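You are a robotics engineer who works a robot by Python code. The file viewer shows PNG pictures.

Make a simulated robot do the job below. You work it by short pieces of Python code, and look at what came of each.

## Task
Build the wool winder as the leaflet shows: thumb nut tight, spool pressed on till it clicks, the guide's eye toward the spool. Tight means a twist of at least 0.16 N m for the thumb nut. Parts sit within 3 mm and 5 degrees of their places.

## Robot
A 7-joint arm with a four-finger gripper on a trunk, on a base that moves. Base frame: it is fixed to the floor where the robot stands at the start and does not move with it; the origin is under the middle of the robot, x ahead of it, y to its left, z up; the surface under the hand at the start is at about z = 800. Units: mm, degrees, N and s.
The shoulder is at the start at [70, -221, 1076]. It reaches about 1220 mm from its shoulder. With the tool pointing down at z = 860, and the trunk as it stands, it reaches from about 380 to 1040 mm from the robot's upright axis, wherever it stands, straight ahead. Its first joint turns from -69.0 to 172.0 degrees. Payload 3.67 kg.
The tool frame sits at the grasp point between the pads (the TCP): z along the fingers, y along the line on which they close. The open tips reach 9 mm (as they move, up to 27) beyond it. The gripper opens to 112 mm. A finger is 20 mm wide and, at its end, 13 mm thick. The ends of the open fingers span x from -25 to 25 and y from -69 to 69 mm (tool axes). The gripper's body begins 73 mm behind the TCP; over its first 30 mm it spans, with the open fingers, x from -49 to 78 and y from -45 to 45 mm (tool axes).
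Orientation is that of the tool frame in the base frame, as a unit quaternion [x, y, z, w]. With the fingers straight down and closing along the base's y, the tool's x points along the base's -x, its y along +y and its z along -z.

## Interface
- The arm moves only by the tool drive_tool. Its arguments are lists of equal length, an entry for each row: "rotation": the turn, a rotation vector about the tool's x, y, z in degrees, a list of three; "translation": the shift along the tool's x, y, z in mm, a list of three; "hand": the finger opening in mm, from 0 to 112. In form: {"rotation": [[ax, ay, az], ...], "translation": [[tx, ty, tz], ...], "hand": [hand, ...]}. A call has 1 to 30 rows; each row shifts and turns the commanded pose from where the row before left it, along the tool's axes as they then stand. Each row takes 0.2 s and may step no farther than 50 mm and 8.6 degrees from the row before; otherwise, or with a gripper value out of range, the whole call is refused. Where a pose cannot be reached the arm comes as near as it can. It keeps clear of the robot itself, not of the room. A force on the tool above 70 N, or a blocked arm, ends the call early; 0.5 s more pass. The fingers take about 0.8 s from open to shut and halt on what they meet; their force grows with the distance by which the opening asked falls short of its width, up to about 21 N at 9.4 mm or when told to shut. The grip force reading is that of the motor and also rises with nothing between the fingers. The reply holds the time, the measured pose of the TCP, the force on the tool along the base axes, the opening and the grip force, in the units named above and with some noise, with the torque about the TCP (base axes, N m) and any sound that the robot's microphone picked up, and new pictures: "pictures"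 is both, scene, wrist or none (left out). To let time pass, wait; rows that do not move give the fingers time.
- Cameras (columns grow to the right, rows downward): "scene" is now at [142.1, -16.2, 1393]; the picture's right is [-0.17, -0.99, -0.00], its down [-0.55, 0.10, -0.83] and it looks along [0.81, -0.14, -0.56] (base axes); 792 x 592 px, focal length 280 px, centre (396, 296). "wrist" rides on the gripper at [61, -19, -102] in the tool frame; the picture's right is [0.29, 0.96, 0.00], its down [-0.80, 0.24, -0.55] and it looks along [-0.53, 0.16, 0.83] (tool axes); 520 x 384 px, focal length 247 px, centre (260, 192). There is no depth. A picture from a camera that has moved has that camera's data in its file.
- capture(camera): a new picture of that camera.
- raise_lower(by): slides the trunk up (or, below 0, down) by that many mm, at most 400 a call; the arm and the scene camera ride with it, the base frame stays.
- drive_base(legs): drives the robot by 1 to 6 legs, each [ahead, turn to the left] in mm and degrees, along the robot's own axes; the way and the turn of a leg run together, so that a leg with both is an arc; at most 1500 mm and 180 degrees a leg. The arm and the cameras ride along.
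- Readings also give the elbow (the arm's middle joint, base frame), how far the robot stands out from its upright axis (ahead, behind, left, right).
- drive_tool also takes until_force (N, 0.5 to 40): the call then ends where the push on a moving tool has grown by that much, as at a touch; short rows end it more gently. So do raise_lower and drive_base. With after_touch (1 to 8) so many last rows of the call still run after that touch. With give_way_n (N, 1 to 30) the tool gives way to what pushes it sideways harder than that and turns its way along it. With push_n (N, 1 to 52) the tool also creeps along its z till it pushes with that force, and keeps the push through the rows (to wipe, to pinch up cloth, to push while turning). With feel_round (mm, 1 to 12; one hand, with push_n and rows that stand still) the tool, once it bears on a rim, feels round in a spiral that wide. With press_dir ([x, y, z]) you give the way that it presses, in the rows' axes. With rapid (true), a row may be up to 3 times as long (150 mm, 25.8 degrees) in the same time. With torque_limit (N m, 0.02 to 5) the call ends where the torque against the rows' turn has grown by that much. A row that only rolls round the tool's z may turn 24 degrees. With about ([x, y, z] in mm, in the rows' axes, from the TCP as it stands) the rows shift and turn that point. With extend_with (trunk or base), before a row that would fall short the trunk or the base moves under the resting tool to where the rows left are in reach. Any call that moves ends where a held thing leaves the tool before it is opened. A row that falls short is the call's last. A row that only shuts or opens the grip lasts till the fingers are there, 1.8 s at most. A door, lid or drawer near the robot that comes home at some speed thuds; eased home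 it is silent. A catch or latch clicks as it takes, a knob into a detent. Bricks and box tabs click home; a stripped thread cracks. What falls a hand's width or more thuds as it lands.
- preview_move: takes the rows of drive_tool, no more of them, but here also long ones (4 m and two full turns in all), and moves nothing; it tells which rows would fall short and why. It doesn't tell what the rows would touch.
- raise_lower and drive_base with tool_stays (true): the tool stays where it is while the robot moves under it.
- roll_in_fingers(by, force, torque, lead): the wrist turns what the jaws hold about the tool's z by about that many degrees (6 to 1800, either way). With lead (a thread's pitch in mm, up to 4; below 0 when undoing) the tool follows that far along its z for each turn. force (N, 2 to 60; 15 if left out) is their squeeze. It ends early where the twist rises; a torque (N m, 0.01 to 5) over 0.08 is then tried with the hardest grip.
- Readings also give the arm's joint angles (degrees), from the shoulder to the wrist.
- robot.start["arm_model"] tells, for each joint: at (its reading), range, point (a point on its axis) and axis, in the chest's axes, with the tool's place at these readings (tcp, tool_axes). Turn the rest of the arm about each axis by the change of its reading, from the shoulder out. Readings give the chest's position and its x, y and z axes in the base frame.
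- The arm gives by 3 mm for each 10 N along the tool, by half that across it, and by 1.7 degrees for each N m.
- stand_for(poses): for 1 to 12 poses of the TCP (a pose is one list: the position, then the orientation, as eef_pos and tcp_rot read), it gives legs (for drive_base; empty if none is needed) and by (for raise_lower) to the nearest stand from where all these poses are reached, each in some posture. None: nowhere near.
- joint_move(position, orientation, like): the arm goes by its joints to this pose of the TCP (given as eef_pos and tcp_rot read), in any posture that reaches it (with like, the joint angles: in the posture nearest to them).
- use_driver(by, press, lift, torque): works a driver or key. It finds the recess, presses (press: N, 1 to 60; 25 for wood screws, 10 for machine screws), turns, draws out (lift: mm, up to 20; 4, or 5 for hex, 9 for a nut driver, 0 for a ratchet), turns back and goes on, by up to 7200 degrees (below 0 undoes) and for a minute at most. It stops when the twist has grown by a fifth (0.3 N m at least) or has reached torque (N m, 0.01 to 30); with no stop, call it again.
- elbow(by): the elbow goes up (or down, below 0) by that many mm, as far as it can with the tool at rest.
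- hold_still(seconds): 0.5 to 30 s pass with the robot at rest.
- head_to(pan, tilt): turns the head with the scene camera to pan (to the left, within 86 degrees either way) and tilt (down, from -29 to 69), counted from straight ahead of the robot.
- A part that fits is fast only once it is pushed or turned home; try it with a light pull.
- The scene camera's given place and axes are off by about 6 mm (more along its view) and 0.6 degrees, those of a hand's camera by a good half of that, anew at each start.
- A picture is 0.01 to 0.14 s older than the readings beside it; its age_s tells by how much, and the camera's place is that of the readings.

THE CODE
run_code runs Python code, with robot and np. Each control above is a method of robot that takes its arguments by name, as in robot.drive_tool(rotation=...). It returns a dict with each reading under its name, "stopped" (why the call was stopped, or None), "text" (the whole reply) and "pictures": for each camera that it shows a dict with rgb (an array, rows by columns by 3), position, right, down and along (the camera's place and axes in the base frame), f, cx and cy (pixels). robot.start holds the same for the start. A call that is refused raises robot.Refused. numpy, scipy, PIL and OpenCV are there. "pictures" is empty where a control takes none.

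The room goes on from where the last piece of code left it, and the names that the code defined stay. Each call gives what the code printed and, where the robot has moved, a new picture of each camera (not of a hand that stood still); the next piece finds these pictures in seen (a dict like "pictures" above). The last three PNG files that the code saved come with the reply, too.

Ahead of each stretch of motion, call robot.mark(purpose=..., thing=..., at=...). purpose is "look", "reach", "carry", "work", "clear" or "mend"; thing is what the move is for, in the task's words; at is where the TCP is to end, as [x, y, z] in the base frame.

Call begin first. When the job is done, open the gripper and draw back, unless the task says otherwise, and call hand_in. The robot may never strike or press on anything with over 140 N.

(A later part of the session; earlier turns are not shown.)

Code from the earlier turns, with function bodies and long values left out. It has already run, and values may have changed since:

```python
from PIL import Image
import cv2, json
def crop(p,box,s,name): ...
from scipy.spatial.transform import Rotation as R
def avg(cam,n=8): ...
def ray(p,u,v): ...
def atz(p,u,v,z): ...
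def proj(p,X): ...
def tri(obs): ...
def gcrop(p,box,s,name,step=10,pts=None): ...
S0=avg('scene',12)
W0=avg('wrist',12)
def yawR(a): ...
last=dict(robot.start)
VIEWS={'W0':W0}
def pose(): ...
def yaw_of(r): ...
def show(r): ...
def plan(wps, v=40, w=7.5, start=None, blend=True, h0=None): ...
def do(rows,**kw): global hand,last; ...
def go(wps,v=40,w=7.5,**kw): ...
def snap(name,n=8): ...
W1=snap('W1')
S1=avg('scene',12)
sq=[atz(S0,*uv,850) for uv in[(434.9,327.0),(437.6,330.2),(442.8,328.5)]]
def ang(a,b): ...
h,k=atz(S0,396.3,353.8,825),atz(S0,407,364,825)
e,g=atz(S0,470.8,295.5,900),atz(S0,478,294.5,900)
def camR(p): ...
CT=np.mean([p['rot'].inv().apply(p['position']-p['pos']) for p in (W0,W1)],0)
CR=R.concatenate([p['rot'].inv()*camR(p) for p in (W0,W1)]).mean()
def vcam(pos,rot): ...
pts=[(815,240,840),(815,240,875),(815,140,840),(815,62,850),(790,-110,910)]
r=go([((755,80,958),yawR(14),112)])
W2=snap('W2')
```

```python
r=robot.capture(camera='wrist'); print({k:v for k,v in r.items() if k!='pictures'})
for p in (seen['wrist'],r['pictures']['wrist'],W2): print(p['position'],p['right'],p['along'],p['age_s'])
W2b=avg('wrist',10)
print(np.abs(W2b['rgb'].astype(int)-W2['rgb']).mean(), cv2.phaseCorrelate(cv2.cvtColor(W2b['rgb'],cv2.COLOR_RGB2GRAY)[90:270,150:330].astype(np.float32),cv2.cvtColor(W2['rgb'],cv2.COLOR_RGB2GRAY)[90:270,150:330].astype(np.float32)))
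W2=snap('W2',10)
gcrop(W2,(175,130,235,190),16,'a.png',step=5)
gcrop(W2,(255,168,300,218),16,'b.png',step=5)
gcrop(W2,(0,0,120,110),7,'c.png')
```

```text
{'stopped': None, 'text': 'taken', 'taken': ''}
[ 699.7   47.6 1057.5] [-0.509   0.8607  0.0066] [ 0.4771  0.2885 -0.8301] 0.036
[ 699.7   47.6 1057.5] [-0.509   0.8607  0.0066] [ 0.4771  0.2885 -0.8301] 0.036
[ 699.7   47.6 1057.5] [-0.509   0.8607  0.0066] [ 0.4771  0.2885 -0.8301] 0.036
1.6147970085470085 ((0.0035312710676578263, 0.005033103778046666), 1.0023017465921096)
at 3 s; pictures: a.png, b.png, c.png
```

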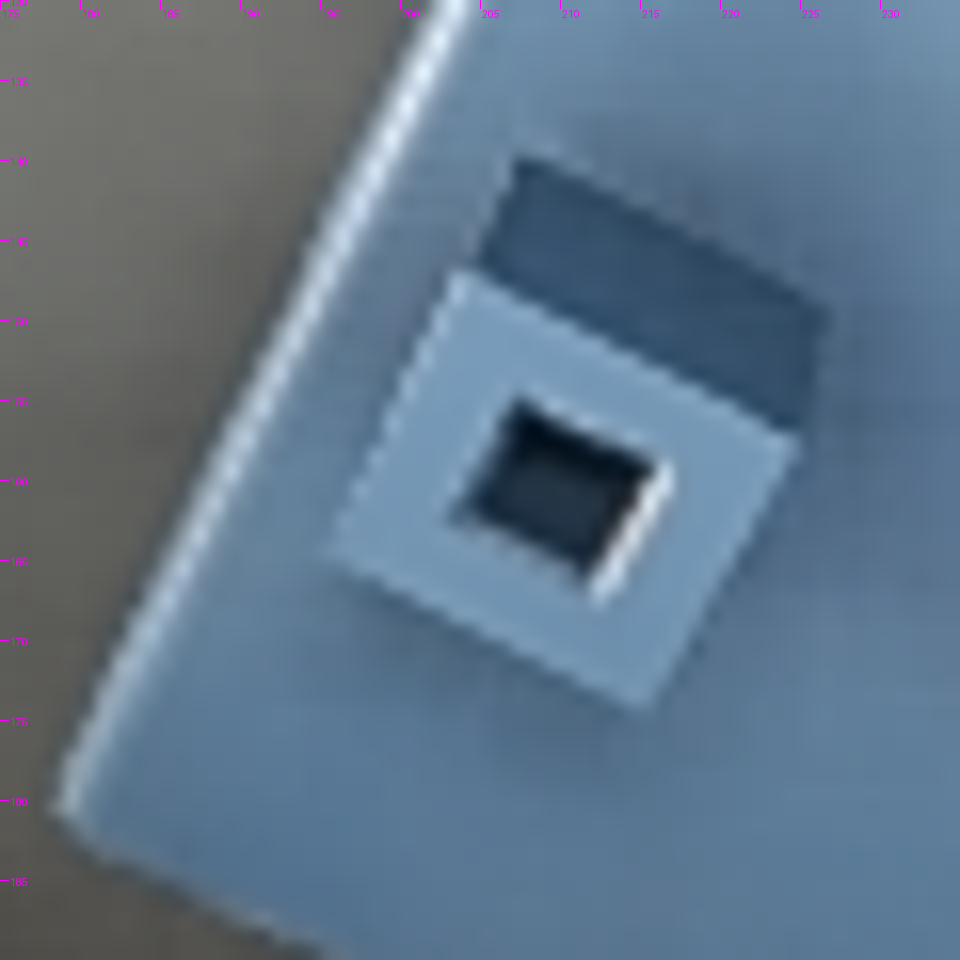

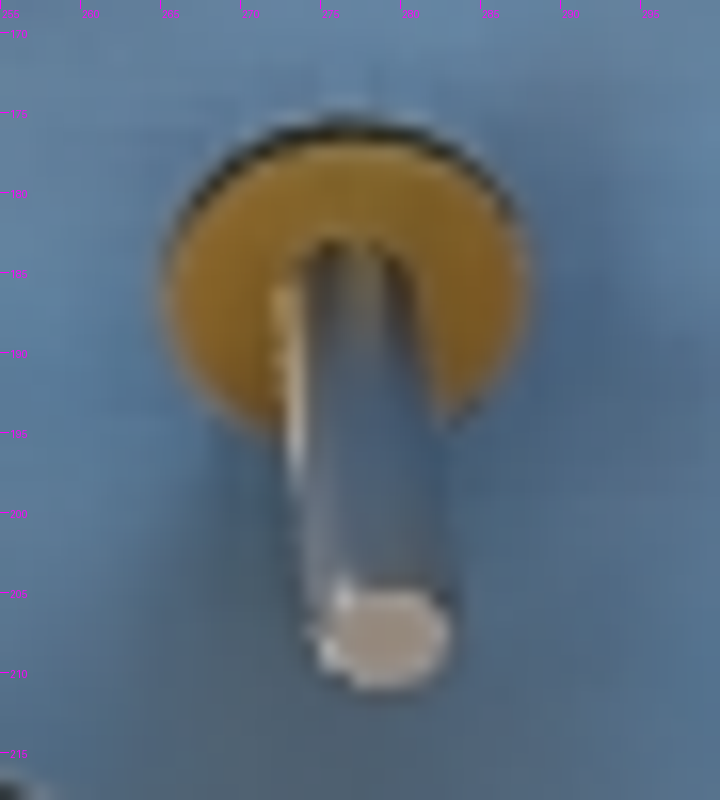

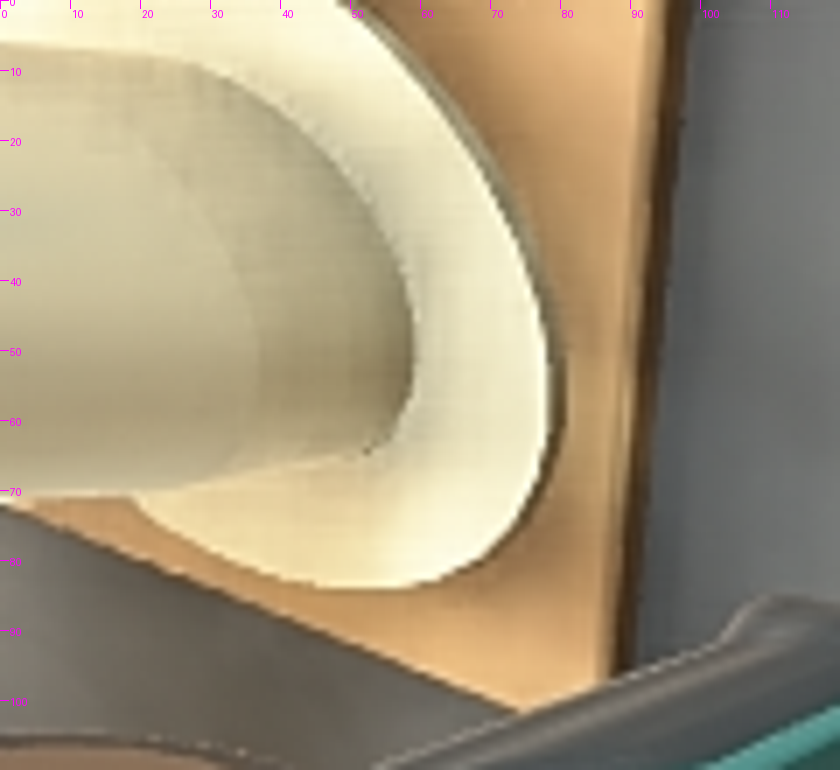

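```python
from scipy.optimize import least_squares
OBS={'Aw':[('W0',285.7,209.4),('W1',299.1,184.6)],
'Bw':[('W0',238.4,198.3),('W1',213.4,161.8),('W2',276.7,186.6)],
'Bt':[('W0',237,210.6),('W1',207.1,180.6),('W2',278.9,207.8)],
'At':[('W0',287.4,223.3),('W1',305,206.3)],
'sock':[('W0',196.7,193.4),('W2',209.9,161.0)],
'cfr':[('W0',186,205.7),('W2',178.3,181.3)],
'leaf':[('W0',266,235.5),('W1',264.8,230.6),('W2',291.5,252.6)],
'leaf2':[('W0',203.7,225.6),('W1',157.8,213.6),('W2',199.4,219.5)],
'leaf3':[('W1',257.6,234.7),('W2',285.2,254.9)],
}
for k,o in OBS.items():
    X,e=tri([(VIEWS[n],u,v) for n,u,v in o]); print(k,X.round(1),e)
for n in VIEWS:
    p=VIEWS[n]; rr=camR(p)*CR.inv(); print(n,(p['position']-rr.apply([61,-19,-102])).round(1),yaw_of(rr),p['pos'],yaw_of(p['rot']))
CAL=np.zeros(7)
def cal(p,c=None):
    c=CAL if c is None else c
    Rc=camR(p); Rt=Rc*CR.inv(); M=(Rc*R.from_rotvec(c[3:6],degrees=True)).as_matrix()
    q=dict(p); q.update(position=p['position']+Rt.apply(c[:3]),right=M[:,0],down=M[:,1],along=M[:,2],f=p['f']*(1+c[6]/100)); return q
def BA(OBS,extra=None,sf=0.01):
    ks=list(OBS); X0=[tri([(VIEWS[n],u,v) for n,u,v in OBS[k]])[0] for k in ks]
    def res(x):
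        c=x[:7]; V={n:cal(VIEWS[n],c) for n in set(o[0] for k in ks for o in OBS[k])}
        out=list(c[:3]/2.5)+list(c[3:6]/0.35)+[c[6]/sf]
        D={k:x[7+3*i:10+3*i] for i,k in enumerate(ks)}
        for k in ks:
            for n,u,v in OBS[k]: out+=list((proj(V[n],D[k])-[u,v])/0.3)
        if extra: out+=list(extra(D,c))
        return np.array(out)
    s=least_squares(res,np.r_[np.zeros(7),np.ravel(X0)],loss='soft_l1')
    sd=np.sqrt(np.diag(np.linalg.inv(s.jac.T@s.jac)))
    print('cal',s.x[:7].round(2),'sd',sd[:7].round(2),'rms',np.sqrt(np.mean(s.fun[7:]**2)).round(2))
    D={}
    for i,k in enumerate(ks):
        D[k]=s.x[7+3*i:10+3*i]; print(k,D[k].round(1),sd[7+3*i:10+3*i].round(1),[(proj(cal(VIEWS[n],s.x[:7]),D[k])-[u,v]).round(1).tolist() for n,u,v in OBS[k]])
    return s.x[:7],D
def ex(D,c): return np.r_[(D['Aw']-D['At'])[:2]/0.2,(D['Bw']-D['Bt'])[:2]/0.1,(D['Aw'][2]-D['Bw'][2])/0.1]
c,D=BA(OBS,ex)
```

```text
Aw [820.5 242.  819.3] [array([0.5, 0.3]), array([-0.8, -0.4])]
Bw [819.2 141.5 822. ] [array([0.8, 0.1]), array([-1. , -0.1]), array([-0.4, -0.2])]
Bt [819.8 141.7 860.6] [array([0.8, 0. ]), array([-1.1, -0. ]), array([-0.4, -0.1])]
At [809.3 235.4 877.8] [array([0.3, 0.3]), array([-0.7, -0.7])]
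sock [813.5  61.4 847.4] [array([0.2, 0.3]), array([-0.2, -0.6])]
cfr [863.5  43.4 828.3] [array([0.1, 0.3]), array([-0.1, -0.5])]
leaf [912.1 228.7 807.2] [array([ 0.6, -0.2]), array([-1. ,  0.4]), array([ 0. , -0.1])]
leaf2 [918.4  86.6 812.3] [array([ 0.7, -0.4]), array([-0.5, -0.1]), array([-0.8,  0.6])]
leaf3 [918.9 221.8 809.7] [array([ 0., -0.]), array([-0. ,  0.1])]
W0 [ 596.4  118.4 1123.1] [ 0.02  0.01 -0.07] [ 596.6  119.1 1123.9] [ 0.  0. -0.]
W1 [750.  175.  960.5] [-0.02  0.11 -0.05] [751.3 175.7 961.7] [ 0.    0.11 -0.11]
W2 [754.4  81.3 955.7] [13.84 -0.    0.4 ] [756.3  80.5 956.9] [14.01 -0.06  0.47]
cal [ 0.75 -2.32 -0.01  0.04  0.58 -0.03 -0.  ] sd [2.17 1.88 2.5  0.09 0.09 0.28 0.01] rms 0.57
Aw [818.9 243.6 819. ] [1.8 2.2 3. ] [[-0.1, 0.5], [0.0, -0.1]]
Bw [818.9 142.8 819. ] [1.7 2.  3. ] [[0.0, 0.1], [-0.0, 0.0], [-0.3, -0.0]]
Bt [819.  142.7 859. ] [1.7 2.  2.8] [[0.0, 0.0], [0.0, -0.0], [0.2, -0.0]]
At [818.9 243.6 861.3] [1.8 2.2 2.9] [[0.2, -0.0], [-0.1, 0.0]]
sock [818.4  62.4 836.5] [2.2 2.  4.6] [[-0.0, -0.0], [0.0, 0.0]]
cfr [875.1  43.7 810.2] [3.9 2.  6.8] [[0.0, 0.1], [-0.0, -0.0]]
leaf [912.6 231.9 803.8] [1.8 2.  3.3] [[0.1, -0.2], [-0.1, 0.4], [0.1, -0.1]]
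leaf2 [917.3  88.2 810.6] [1.7 1.9 3.2] [[-0.1, -0.4], [0.0, -0.2], [-0.1, 0.7]]
leaf3 [917.1 222.9 809.2] [1.7 2.  3.3] [[0.0, -0.1], [-0.0, 0.1]]
at 3 s; pictures: none, as the robot has not moved
```

```python
CAL=c.copy()
CT=np.array([61.,-19,-102])
def cpose(p=None):
    p=p or robot.capture(camera='wrist')['pictures']['wrist']
    rr=camR(p)*CR.inv(); return p['position']-rr.apply(CT),rr
def pose(): return cpose()
def snap(name,n=8):
    p=avg('wrist',n); p['pos'],p['rot']=cpose(p); p['w']=last['grip_width']; VIEWS[name]=p
    print(name,'cam-derived pose',p['pos'].round(1),yaw_of(p['rot'])); return p
for n in VIEWS: VIEWS[n]['pos'],VIEWS[n]['rot']=cpose(VIEWS[n])
rows=plan([((725,-130,955),yawR(14),90),((718,-255,905),yawR(14),70)])
print(robot.preview_move(**rows)['text'])
r=do(rows); print(r['text'])
```

```text
every row is in reach
t 5.6 pos [721.2, -258.2, 907.0] ypr [14.36 -0.13 -0.1 ] F [-0.1, 0.0, -0.1] T [0.01, -0.01, -0.01] w 70.4 ff 0.0 stop None
time: 5.6
eef_pos: [721.2, -258.2, 907.0]
tcp_rot: [-0.125, 0.992, -0.001, 0.001]
contact_force: [-0.1, 0.0, -0.1]
wrist_torque: [0.01, -0.01, -0.01]
grip_width: 70.4
finger_force: 0.0
joint angles: [144.1, 19.2, 12.0, 107.3, -33.7, -43.6, 10.1]
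elbow: [386.7, -387.8, 1454.8]
joints allow a turn about the tool's z of: [170.0, -210.0]
trunk travel left (down, up): [-524.0, 316.0]
robot x, y, heading: [-2.2, 0.3, -0.1]
stands out: [788.0, 280.0, 300.0, 468.0]
chest position: [-0.1, -0.6, 1076.4]
chest axes: [[1.0, 0.0001, -0.0002], [-0.0001, 1.0, 0.0004], [0.0002, -0.0004, 1.0]]
head pan, tilt: [-9.9, 34.2]
at 6 s; pictures: scene, wrist
```

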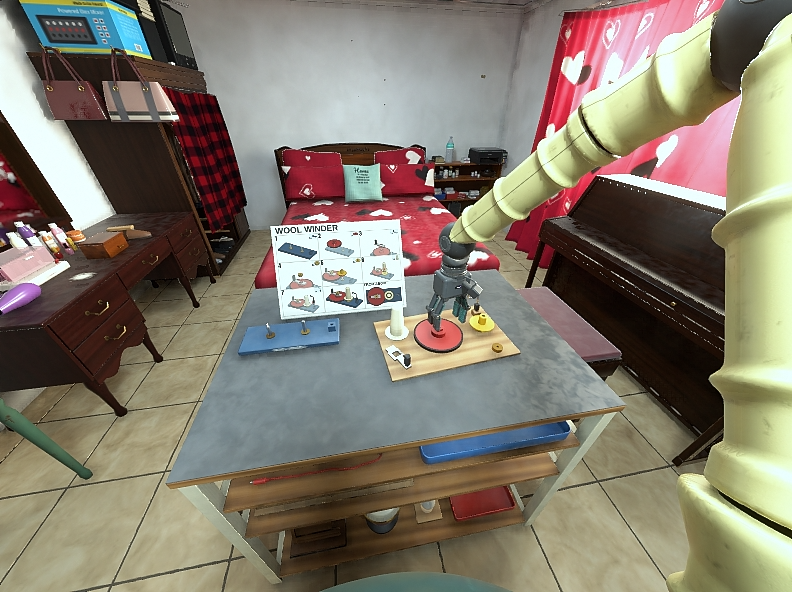

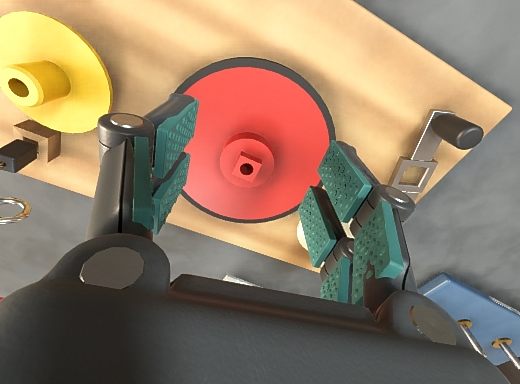

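```python
S3=avg('scene',12); W3=snap('W3',10)
a=Image.fromarray(S0['rgb']).crop((365,280,465,380)).resize((700,700),Image.BICUBIC); b=Image.fromarray(S3['rgb']).crop((365,280,465,380)).resize((700,700),Image.BICUBIC)
im=Image.new('RGB',(1400,700)); im.paste(a,(0,0)); im.paste(b,(700,0)); im.save('a.png')
gcrop(W3,(210,120,290,200),12,'b.png',step=5)
gcrop(S3,(265,210,415,330),7,'c.png')
b0=atz(S0,389.5,328.3,812); print(b0,[atz(S0,389.5,303,z).round(1) for z in (890,900,910,920)])
print(np.cumsum(np.array(rows['translation']),0).round(0))
```

```text
W3 cam-derived pose [ 719.  -258.   906.6] [14.35 -0.2  -0.09]
[ 808.14194119 -111.50597071  812.        ] [array([ 835.8, -116.8,  890. ]), array([ 822. , -114.8,  900. ]), array([ 808.2, -112.8,  910. ]), array([ 794.4, -110.8,  920. ])]
[[   7.  -18.   -0.]
 [  22.  -54.   -0.]
 [  36.  -90.   -0.]
 [  50. -126.   -0.]
 [  65. -162.   -0.]
 [  79. -198.   -0.]
 [  90. -232.   14.]
 [ 100. -266.   28.]
 [ 111. -301.   43.]
 [ 116. -318.   50.]]
at 6 s; pictures: a.png, b.png, c.png
```

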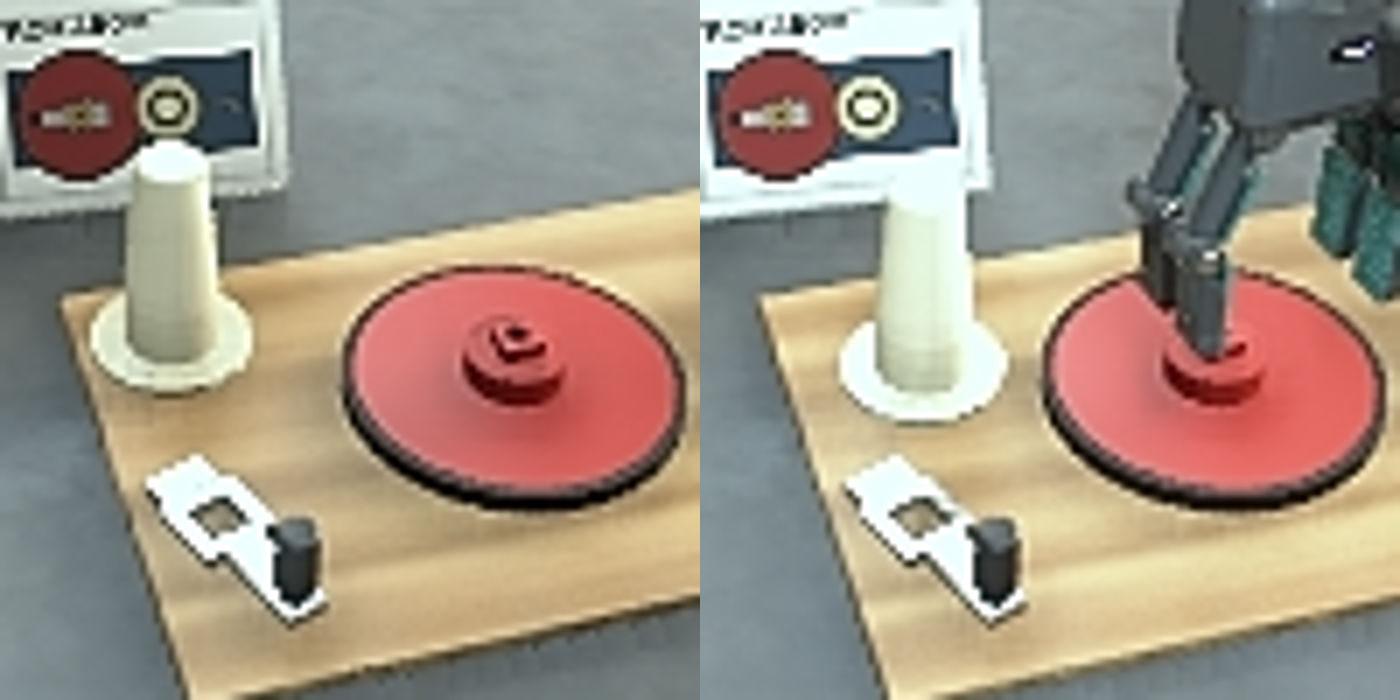

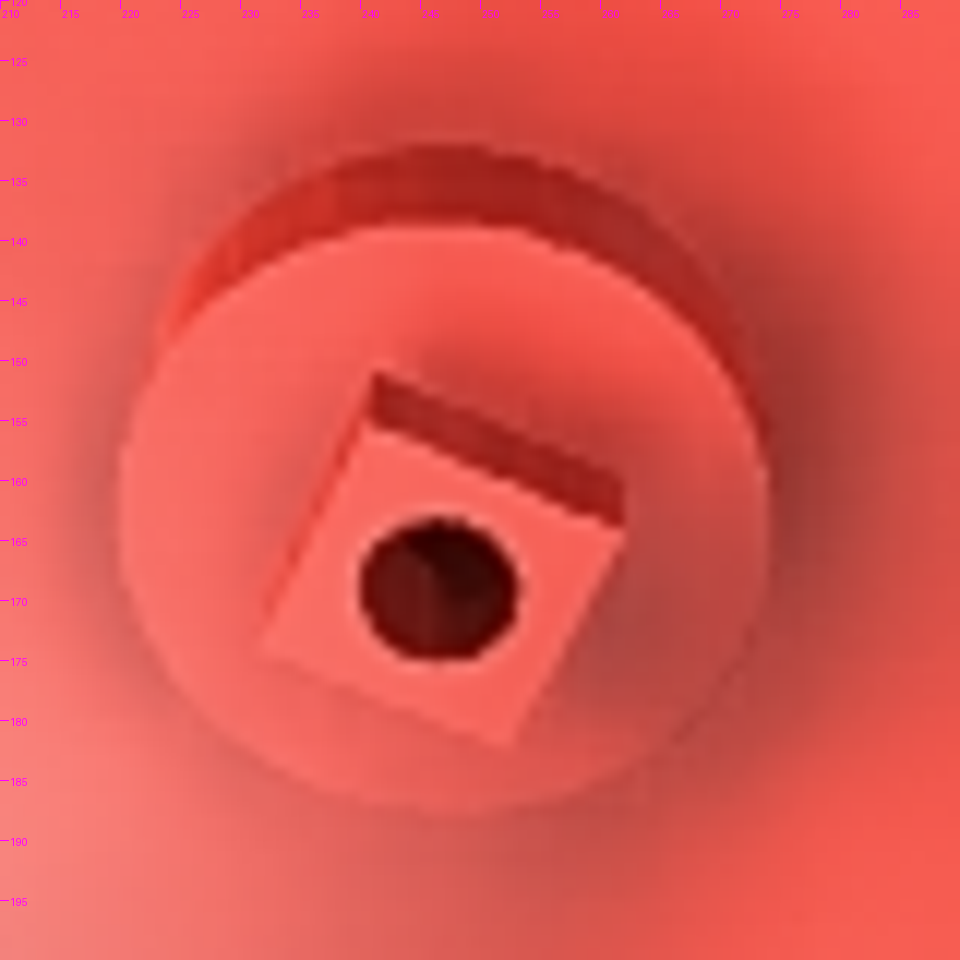

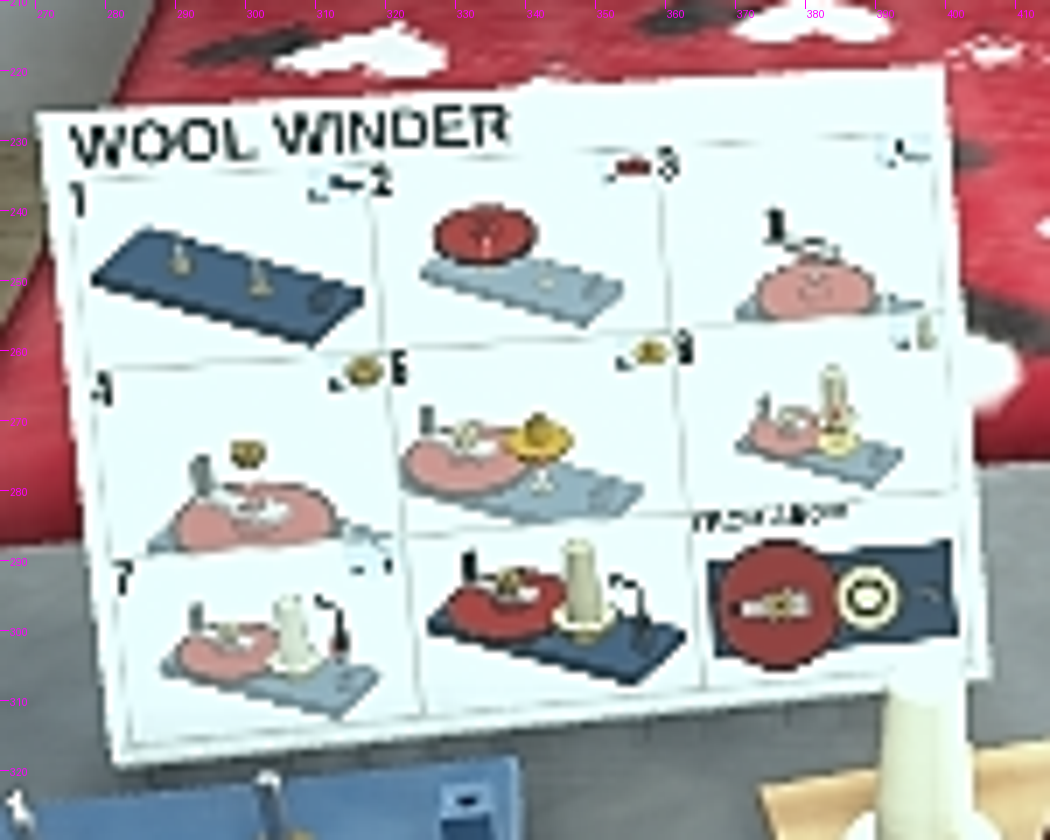

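```python
gcrop(W3,(380,90,520,210),8,'a.png')
gcrop(W3,(420,270,520,384),9,'b.png')
gcrop(W3,(0,0,130,240),5,'c.png')
```

```text
at 6 s; pictures: a.png, b.png, c.png
```

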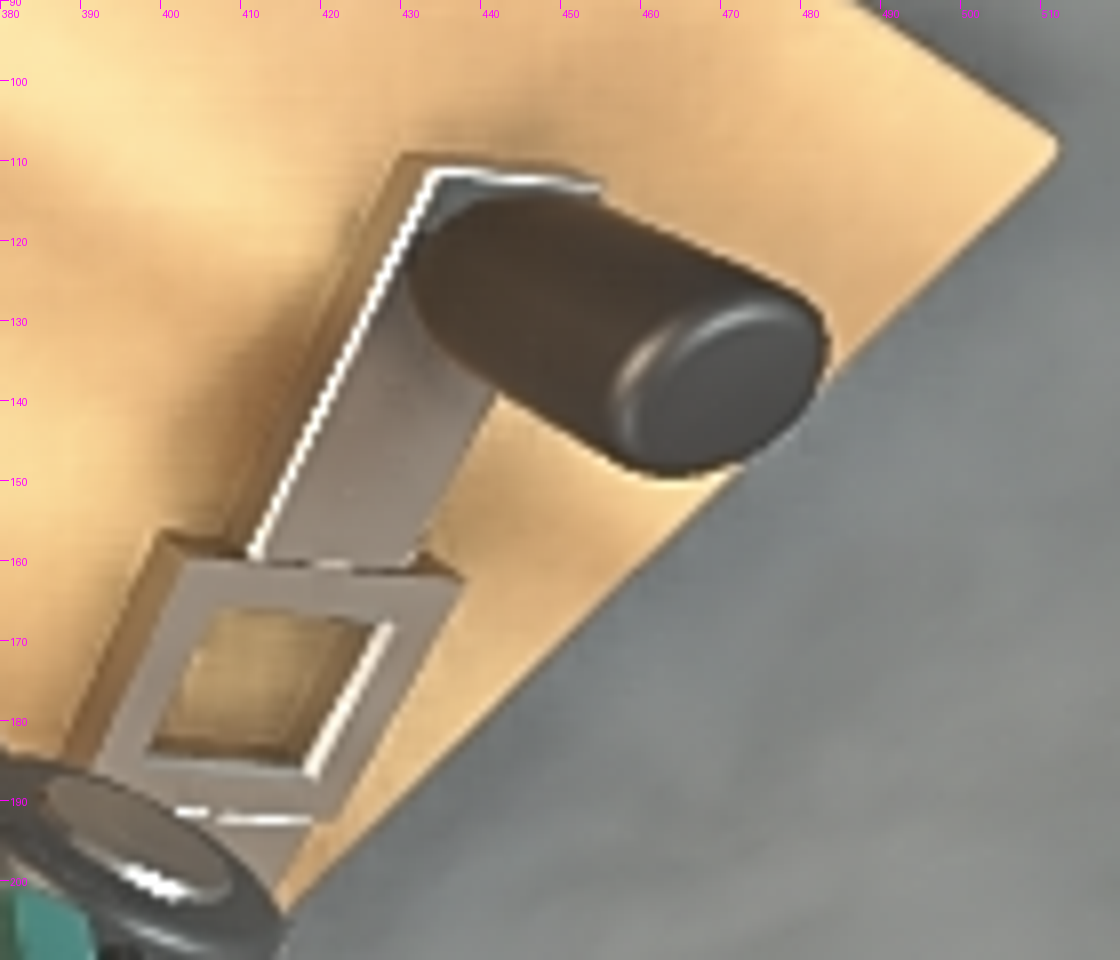

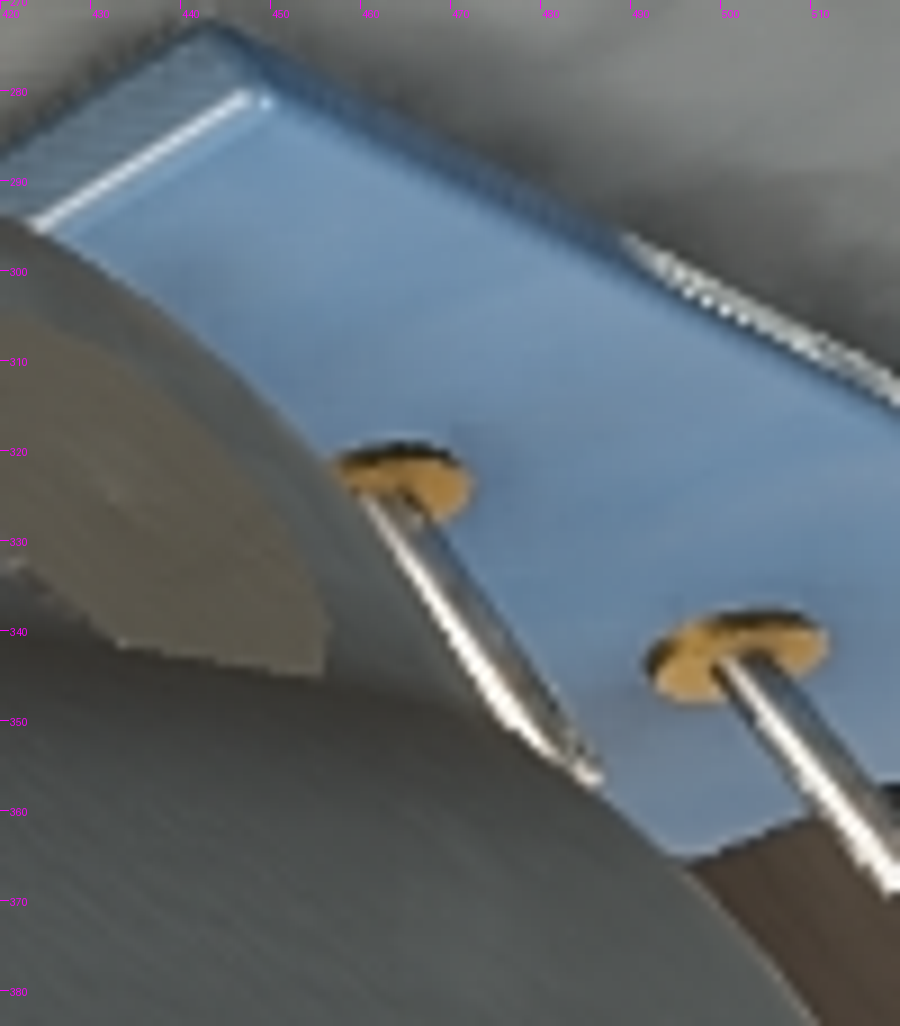

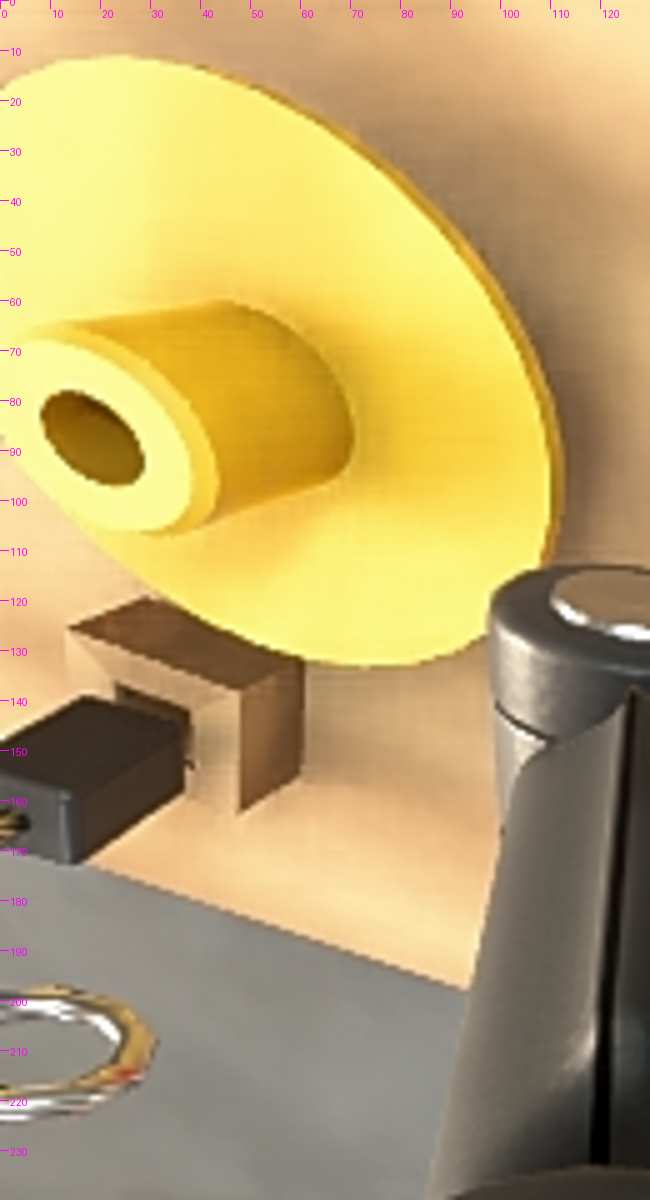

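```python
VIEWS['S0']=S0; VIEWS['S3']=S3
CAL=np.r_[CAL[:7],np.zeros(6)]
def cal(p,c=None):
    c=CAL if c is None else c
    Rc=camR(p); q=dict(p)
    if p['cx']>300:
        M=(Rc*R.from_rotvec(c[10:13],degrees=True)).as_matrix(); q['position']=p['position']+Rc.apply(c[7:10])
    else:
        M=(Rc*R.from_rotvec(c[3:6],degrees=True)).as_matrix(); q['position']=p['position']+(Rc*CR.inv()).apply(c[:3]); q['f']=p['f']*(1+c[6]/100)
    q.update(right=M[:,0],down=M[:,1],along=M[:,2]); return q
def BA(OBS,extra=None,sf=0.01,quiet=()):
    ks=list(OBS); X0=[tri([(cal(VIEWS[n]),u,v) for n,u,v in OBS[k]])[0] for k in ks]; N=13
    def res(x):
        c=x[:N]; V={n:cal(VIEWS[n],c) for n in set(o[0] for k in ks for o in OBS[k])}
        out=list(c[:3]/2.5)+list(c[3:6]/0.35)+[c[6]/sf]+list(c[7:10]/6)+list(c[10:13]/0.6)
        D={k:x[N+3*i:N+3+3*i] for i,k in enumerate(ks)}
        for k in ks:
            for n,u,v in OBS[k]: out+=list((proj(V[n],D[k])-[u,v])/0.3)
        if extra: out+=list(extra(D,c))
        return np.array(out)
    s=least_squares(res,np.r_[CAL,np.ravel(X0)],loss='soft_l1')
    sd=np.sqrt(np.diag(np.linalg.inv(s.jac.T@s.jac)))
    print('cal',s.x[:N].round(2),'\nsd',sd[:N].round(2),'rms',np.sqrt(np.mean(s.fun[N:]**2)).round(2))
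    D={}
    for i,k in enumerate(ks):
        D[k]=s.x[N+3*i:N+3+3*i]
        if k not in quiet: print(k,D[k].round(1),sd[N+3*i:N+3+3*i].round(1),[(proj(cal(VIEWS[n],s.x[:N]),D[k])-[u,v]).round(1).tolist() for n,u,v in OBS[k]])
    return s.x[:N],D
OBS['Aw']+=[('W3',502.2,343.6),('S0',270.6,335.3)]
OBS['Bw']+=[('S0',305.6,331.3)]
OBS['Bt']+=[('S0',303.2,321.3)]
OBS['sock']+=[('S0',331.7,324)]
OBS['knob']=[('W0',68.8,60.0),('W3',470.8,139.2),('S0',407.6,355.9)]
OBS['tray']=[('W0',120,38),('W3',512.8,108.3)]
OBS['ck1']=[('W0',87,84.2),('W3',402.8,159.4)]
OBS['ck2']=[('W0',105.8,80.3),('W3',438,162.2)]
OBS['chole']=[('S0',396.3,353.7),('W3',413.4,176.2)]
OBS['whole']=[('S0',438.7,327.4),('W3',246.6,169.1)]
OBS['yhole']=[('S0',483.3,315.6),('W3',18.8,87.5)]
c,D=BA(OBS,ex); CAL=c
```

```text
cal [-0.65 -1.95 -0.21  0.06  0.49  0.11  0.   -0.97  0.23  3.4  -0.34  0.14
 -0.03] 
sd [1.89 1.46 2.41 0.08 0.08 0.08 0.01 3.73 4.73 2.6  0.34 0.22 0.14] rms 0.61
Aw [819.  242.6 822. ] [1.7 1.5 2.7] [[0.0, 0.7], [0.1, -0.1], [-0.1, -0.3], [0.2, -0.1]]
Bw [819.  142.4 822. ] [1.5 1.5 2.7] [[0.2, 0.4], [-0.5, 0.1], [0.0, 0.1], [-0.1, 0.0]]
Bt [819.  142.4 861.1] [1.5 1.5 2.6] [[0.2, 0.2], [-0.4, -0.1], [0.6, -0.1], [-0.1, 0.0]]
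At [819.  242.6 863.7] [1.7 1.5 2.7] [[0.4, 0.1], [-0.1, -0.1]]
sock [817.7  62.3 840.1] [1.9 1.5 3.4] [[0.0, 0.3], [-0.0, -0.1], [-0.0, 0.1]]
cfr [873.   43.8 814.9] [4.1 1.6 6.5] [[0.1, 0.3], [-0.0, -0.1]]
leaf [913.5 231.2 804.7] [1.8 1.6 3.2] [[0.3, -0.1], [-0.2, 0.4], [0.1, -0.2]]
leaf2 [918.   87.9 811.3] [1.6 1.5 3. ] [[0.2, -0.4], [-0.0, -0.2], [-0.1, 0.5]]
leaf3 [918.2 222.4 809.9] [1.6 1.5 3.1] [[0.0, -0.1], [-0.0, 0.1]]
knob [ 644.5 -135.3  848.3] [1.8 1.7 2.5] [[0.0, -0.1], [-0.0, 0.0], [-0.0, -0.2]]
tray [605.2 -88.4 805.6] [1.9 1.8 2.5] [[-0.0, -0.1], [-0.0, 0.1]]
ck1 [ 682.4 -134.4  812.7] [1.8 1.7 2.5] [[0.0, -0.1], [-0.0, 0.1]]
ck2 [ 668.  -106.1  813.4] [1.8 1.7 2.5] [[0.0, -0.0], [-0.0, 0.0]]
chole [ 688.9 -113.5  813.9] [1.9 1.8 2.6] [[0.0, 0.0], [0.0, 0.0]]
whole [ 749.4 -253.2  838. ] [2.  1.6 3. ] [[0.1, 0.1], [0.0, 0.0]]
yhole [ 765.5 -400.   850.5] [3.1 3.2 4.8] [[-0.0, 0.0], [-0.0, -0.0]]
at 6 s; pictures: none, as the robot has not moved
```

```python
from scipy.ndimage import map_coordinates, gaussian_filter
def circ(c,r,n=48,a0=0,a1=360):
    t=np.radians(np.linspace(a0,a1,n,endpoint=False)); return np.array(c)+r*np.c_[np.cos(t),np.sin(t),0*t]
def edges(p,c,r,n=72,a0=0,a1=360,rng=2.5,thr=8):
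    A=proj(p,circ(c,r,n,a0,a1)); B=proj(p,circ(c,r,n,a0+.5,a1+.5)); T=B-A; Nn=np.c_[T[:,1],-T[:,0]]; Nn/=np.linalg.norm(Nn,axis=1)[:,None]
    im=p['rgb'].astype(float); s=np.arange(-rng-1,rng+1.01,0.1); out=[]
    for a,nn in zip(A,Nn):
        q=a+s[:,None]*nn
        if q.min()<1 or q[:,0].max()>im.shape[1]-1 or q[:,1].max()>im.shape[0]-1: continue
        pr=np.stack([map_coordinates(im[...,k],[q[:,1]-.5,q[:,0]-.5],order=1) for k in range(3)],1)
        g=np.linalg.norm(gaussian_filter(pr,(5,0),order=(1,0),mode='nearest'),axis=1)*10; g[:10]=0; g[-10:]=0
        i=g.argmax()
        if g[i]>thr and 10<i<len(s)-11: out.append(q[i])
    return np.array(out)
def fitc(p,E,z):
    X=np.array([atz(p,u,v,z) for u,v in E])[:,:2]
    s=least_squares(lambda x:np.linalg.norm(X-x[:2],axis=1)-x[2],np.r_[X.mean(0),X.std(0).mean()*1.4],loss='cauchy',f_scale=0.15)
    return s.x.round(2),np.median(np.abs(s.fun)).round(2),len(X)
p=cal(W3)
sq=np.array([atz(p,*uv,838) for uv in[(240.3,155.2),(262.2,163.8),(252.6,182.3),(231.3,174.2)]]); print(sq.round(1),sq.mean(0),[round(ang(sq[i],sq[(i+1)%4]),1) for i in range(4)],np.linalg.norm(sq-np.roll(sq,1,0),axis=1))
E=edges(p,D['whole'],4.8); print('bore',fitc(p,E,838))
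for z in (828,830,832): print(z,atz(p,241.2,150.8,z).round(1),atz(p,262.1,159.5,z).round(1))
E2=[(219.8,162),(274.2,163),(245,138.6),(248,187.8),(225,148),(262,143.5),(270,151),(266,181.3),(226,178.8)]
print('hub',fitc(p,E2,830))
for z in(816,818,820,822): print(z,np.linalg.norm((atz(p,247,132,z)-D['whole'])[:2]))
for z in(816,818,820,822):
    E=edges(p,[*D['whole'][:2],818],66,rng=3); print('disc',z,fitc(p,E,z))
gcrop(W3,(140,45,390,275),4,'a.png',pts=E)
gcrop(W3,(140,85,210,240),7,'b.png')
gcrop(W3,(290,130,385,275),7,'c.png')
```

```text
[[ 741.5 -263.2  838. ]
 [ 739.1 -245.2  838. ]
 [ 757.4 -243.1  838. ]
 [ 759.6 -261.4  838. ]] [ 749.39917631 -253.22684347  838.        ] [np.float64(97.5), np.float64(6.6), np.float64(-83.0), np.float64(-174.2)] [18.2348001  18.13059325 18.40951534 18.39297653]
bore (array([ 749.57, -253.18,    5.22]), np.float64(0.06), 72)
828 [ 742.2 -262.7  828. ] [ 740.2 -244.5  828. ]
830 [ 741.4 -263.   830. ] [ 739.3 -245.1  830. ]
832 [ 740.5 -263.3  832. ] [ 738.5 -245.6  832. ]
hub (array([ 749.81, -253.11,   22.14]), np.float64(0.03), 9)
816 22.048937142147977
818 22.780721321323547
820 23.51286864862294
822 24.245346225640077
disc 816 (array([ 749.59, -252.85,   69.48]), np.float64(0.21), 41)
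disc 818 (array([ 749.6 , -253.07,   67.99]), np.float64(0.28), 41)
disc 820 (array([ 750.4 , -251.68,   65.08]), np.float64(0.47), 41)
disc 822 (array([ 747.83, -253.91,   66.56]), np.float64(0.27), 41)
at 6 s; pictures: a.png, b.png, c.png
```

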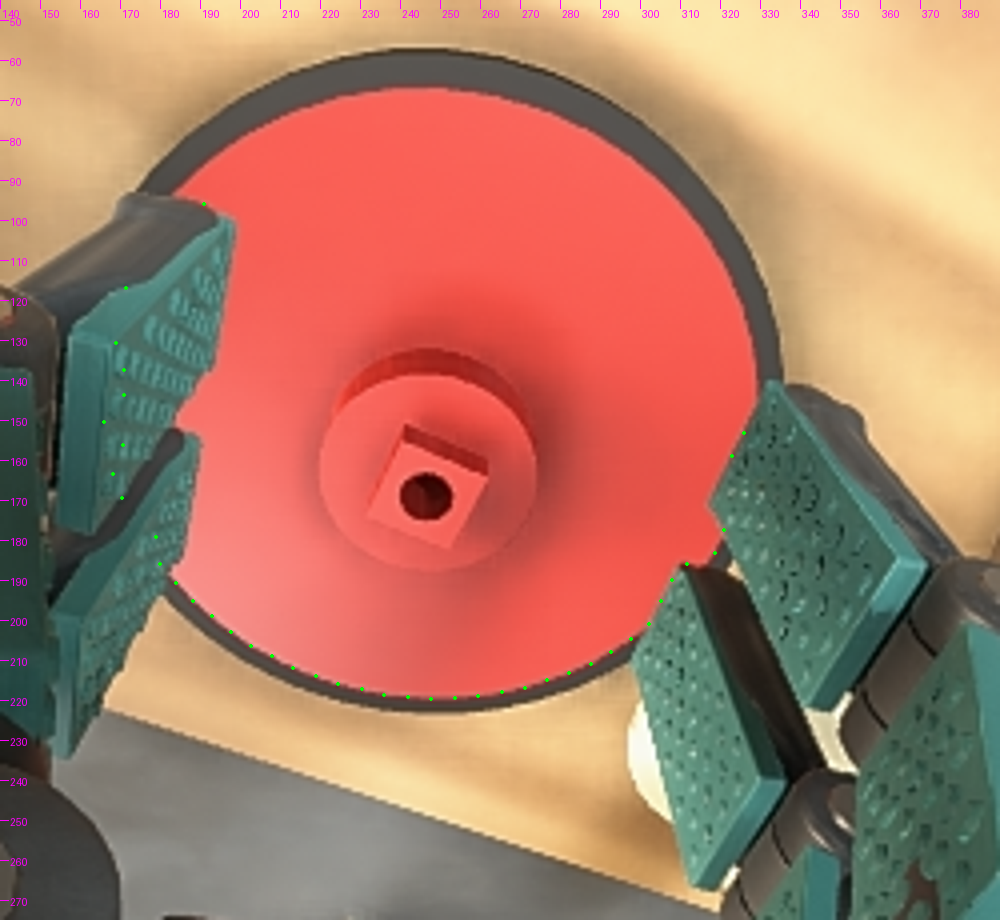

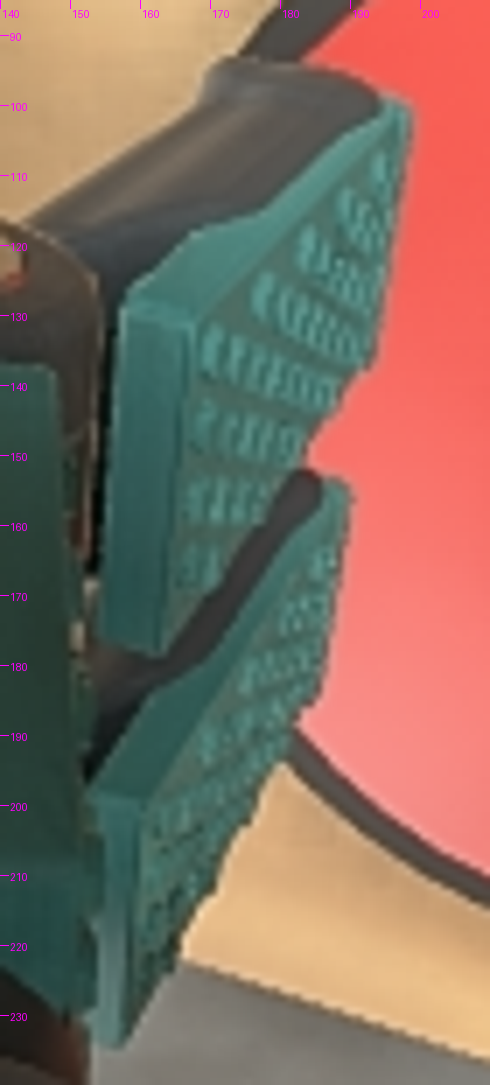

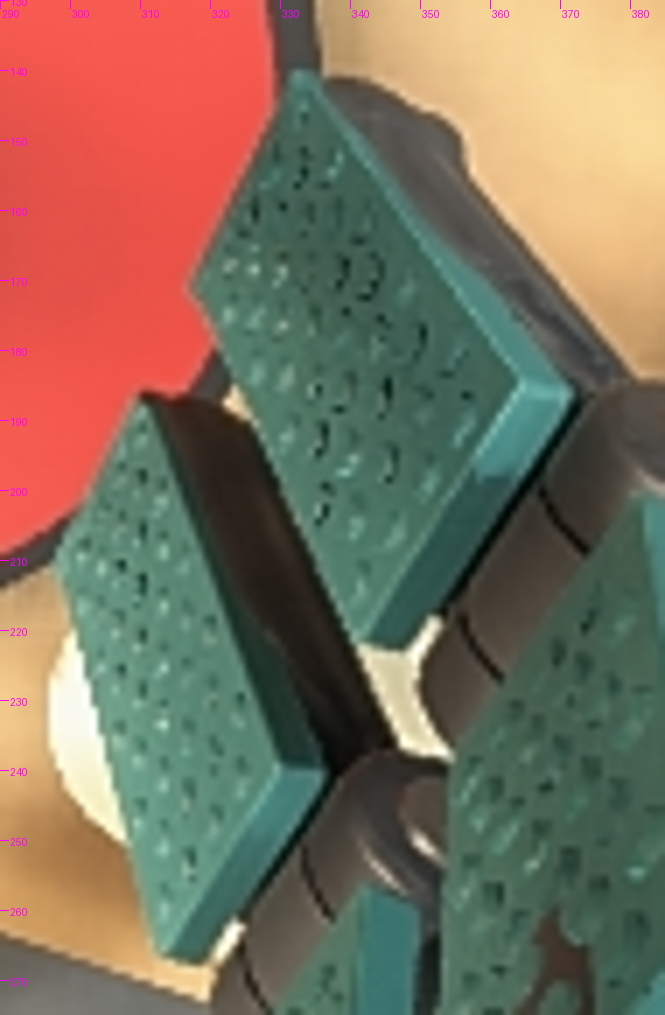

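```python
gcrop(W1,(50,80,160,235),6,'a.png')
gcrop(W1,(325,150,450,310),6,'b.png')
Lp=[(198.8,99.5),(193.3,137.3),(190,154),(185.7,184.5),(167.5,130.5),(163.3,178.3),(160.3,199),(157.5,235)]
Rp=[(331.7,139.8),(317,171),(310,186),(297.8,210),(364,184.5),(341,222),(330,239),(312.7,266.5)]
TC0=vcam([0,0,0],R.identity())
def resf(x):
    c=CAL.copy(); c[:2]=x[:2]; p=cal(TC0,c); xo,xi,zt,zb,w=x[2:7]
    out=[]
    for s,Pp in((-1,Lp),(1,Rp)):
        X=[(a,s*w/2,z) for z in(zt,zb) for a in(xo,xi,-xi,-xo)]
        out+=list((proj(p,X)-Pp).ravel())
    return np.r_[out,(w-70.4)*5]
s=least_squares(resf,[0,0,25,5,20,-15,70.4]); print(s.x.round(2),s.fun.round(1))
```

```text
[ -2.45   2.98  23.85   4.94  18.38 -25.09  70.4 ] [-1.9 -0.8 -2.2 -1.5 -1.6 -1.  -1.9 -2.3  1.8  0.6  0.9  1.3  1.7  1.9
  0.8  0.7  1.7  0.1  1.1 -0.2  1.  -0.8  0.9  0.1 -0.5 -0.1 -1.2 -0.
 -0.8 -0.2 -1.1  0.3 -0. ]
at 6 s; pictures: a.png, b.png
```

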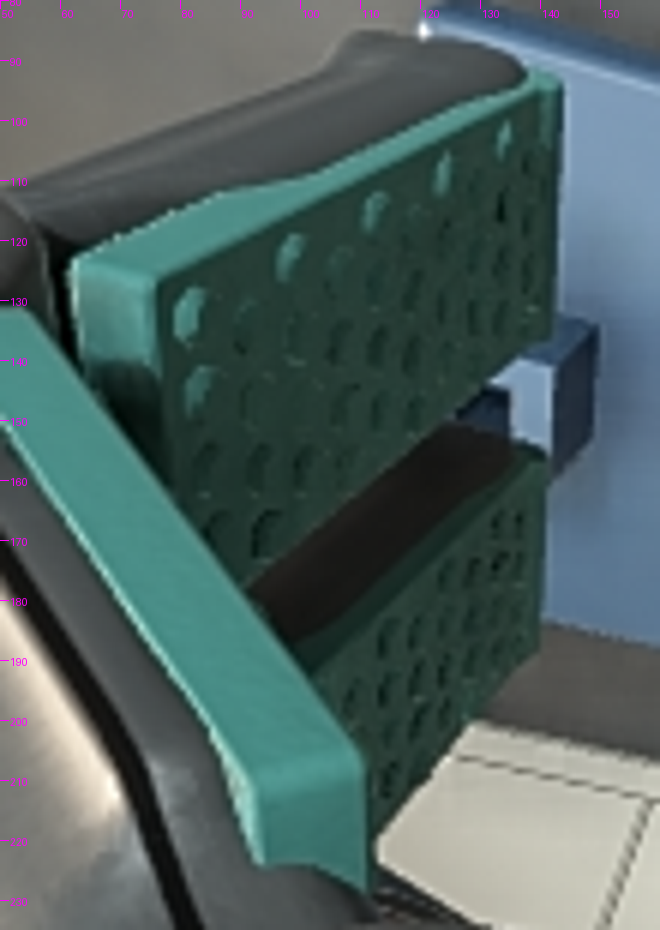

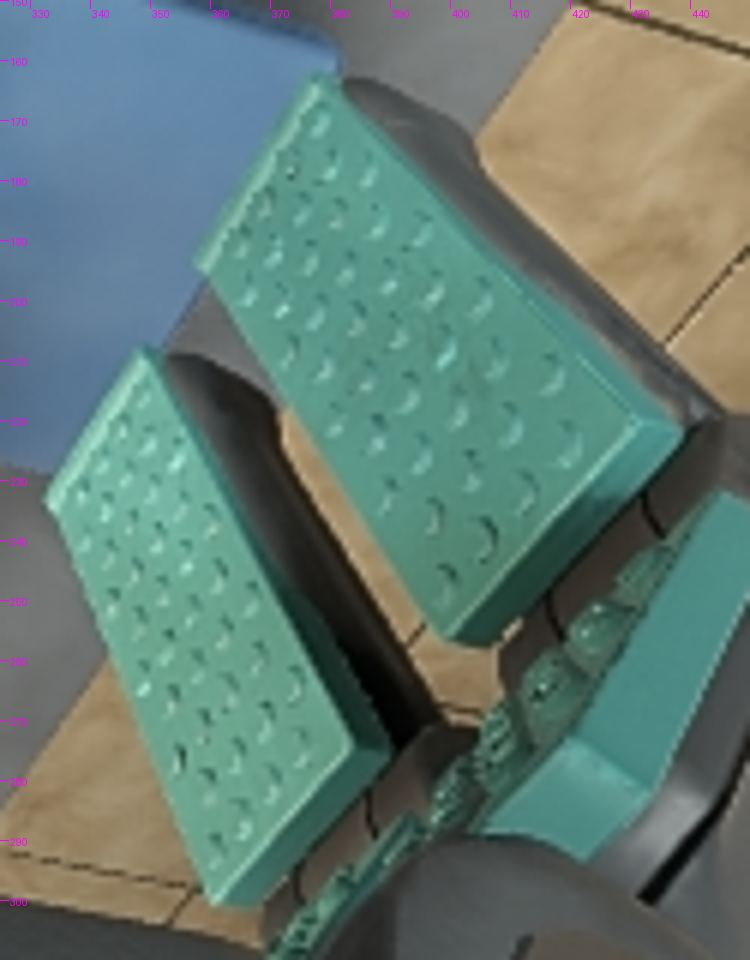

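```python
Lo=[(143.8,93.5),(141.8,136),(141,155),None,(76,126),None,None,None]
Ro=[(377,162),(357,194),(348,207.5),(332.3,233),(431.2,219.3),(398,255.5),(383.5,274),(360,300.3)]
def resf(x):
    c=CAL.copy(); c[:3]=x[:3]; c[3:6]=CAL[3:6]+x[11:14]; p=cal(TC0,c); xo,xi,zt1,zt2,Ln,w1,w2,lip=x[3:11]
    out=[]
    for s,Pp,zt,w in((-1,Lp,zt1,w1),(1,Rp,zt1,w1),(-1,Lo,zt2,w2),(1,Ro,zt2,w2)):
        X=[(a,s*(w/2+l),z) for z,l in((zt,0),(zt-Ln,lip)) for a in(xo,xi,-xi,-xo)]
        for q,uv in zip(proj(p,X),Pp):
            if uv: out+=list((q-uv)/0.5)
    return np.r_[out,(w1-70.4)/1,(w2-112)/1,(zt2-9)/0.5,x[11:14]/0.15]
s=least_squares(resf,[0,0,0,25,5,20,9,42,70.4,112,1,0,0,0]); print(s.x.round(2),s.fun.round(1)); print(np.sqrt(np.diag(np.linalg.inv(s.jac.T@s.jac))).round(2))
```

```text
[-5.000e-01  2.700e+00  9.300e-01  2.472e+01  5.130e+00  2.299e+01
  9.000e+00  4.372e+01  7.072e+01  1.118e+02  1.640e+00  1.200e-01
 -1.300e-01 -5.000e-02] [ 0.4  0.8 -0.6 -0.5  0.4  0.6 -0.5 -1.9  0.8 -1.1 -0.6  0.4  1.   1.8
 -0.5 -0.5  0.8  0.5 -0.2  0.4 -0.5 -0.4 -0.6  1.7  1.  -0.7 -0.3 -0.5
  0.4 -0.8 -0.3  0.3 -0.1 -0.6  0.3 -0.2  0.2  0.6 -0.8  0.7 -0.5  0.
  0.2 -1.2 -0.1  1.   0.2 -0.3 -0.6  0.5  0.3  2.1  0.2 -2.1 -0.5 -0.8
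  0.3 -0.2 -0.   0.8 -0.9 -0.3]
[0.52 0.26 0.99 0.21 0.08 0.54 0.5  0.38 0.55 0.85 0.12 0.11 0.1  0.05]
at 6 s; pictures: none, as the robot has not moved
```

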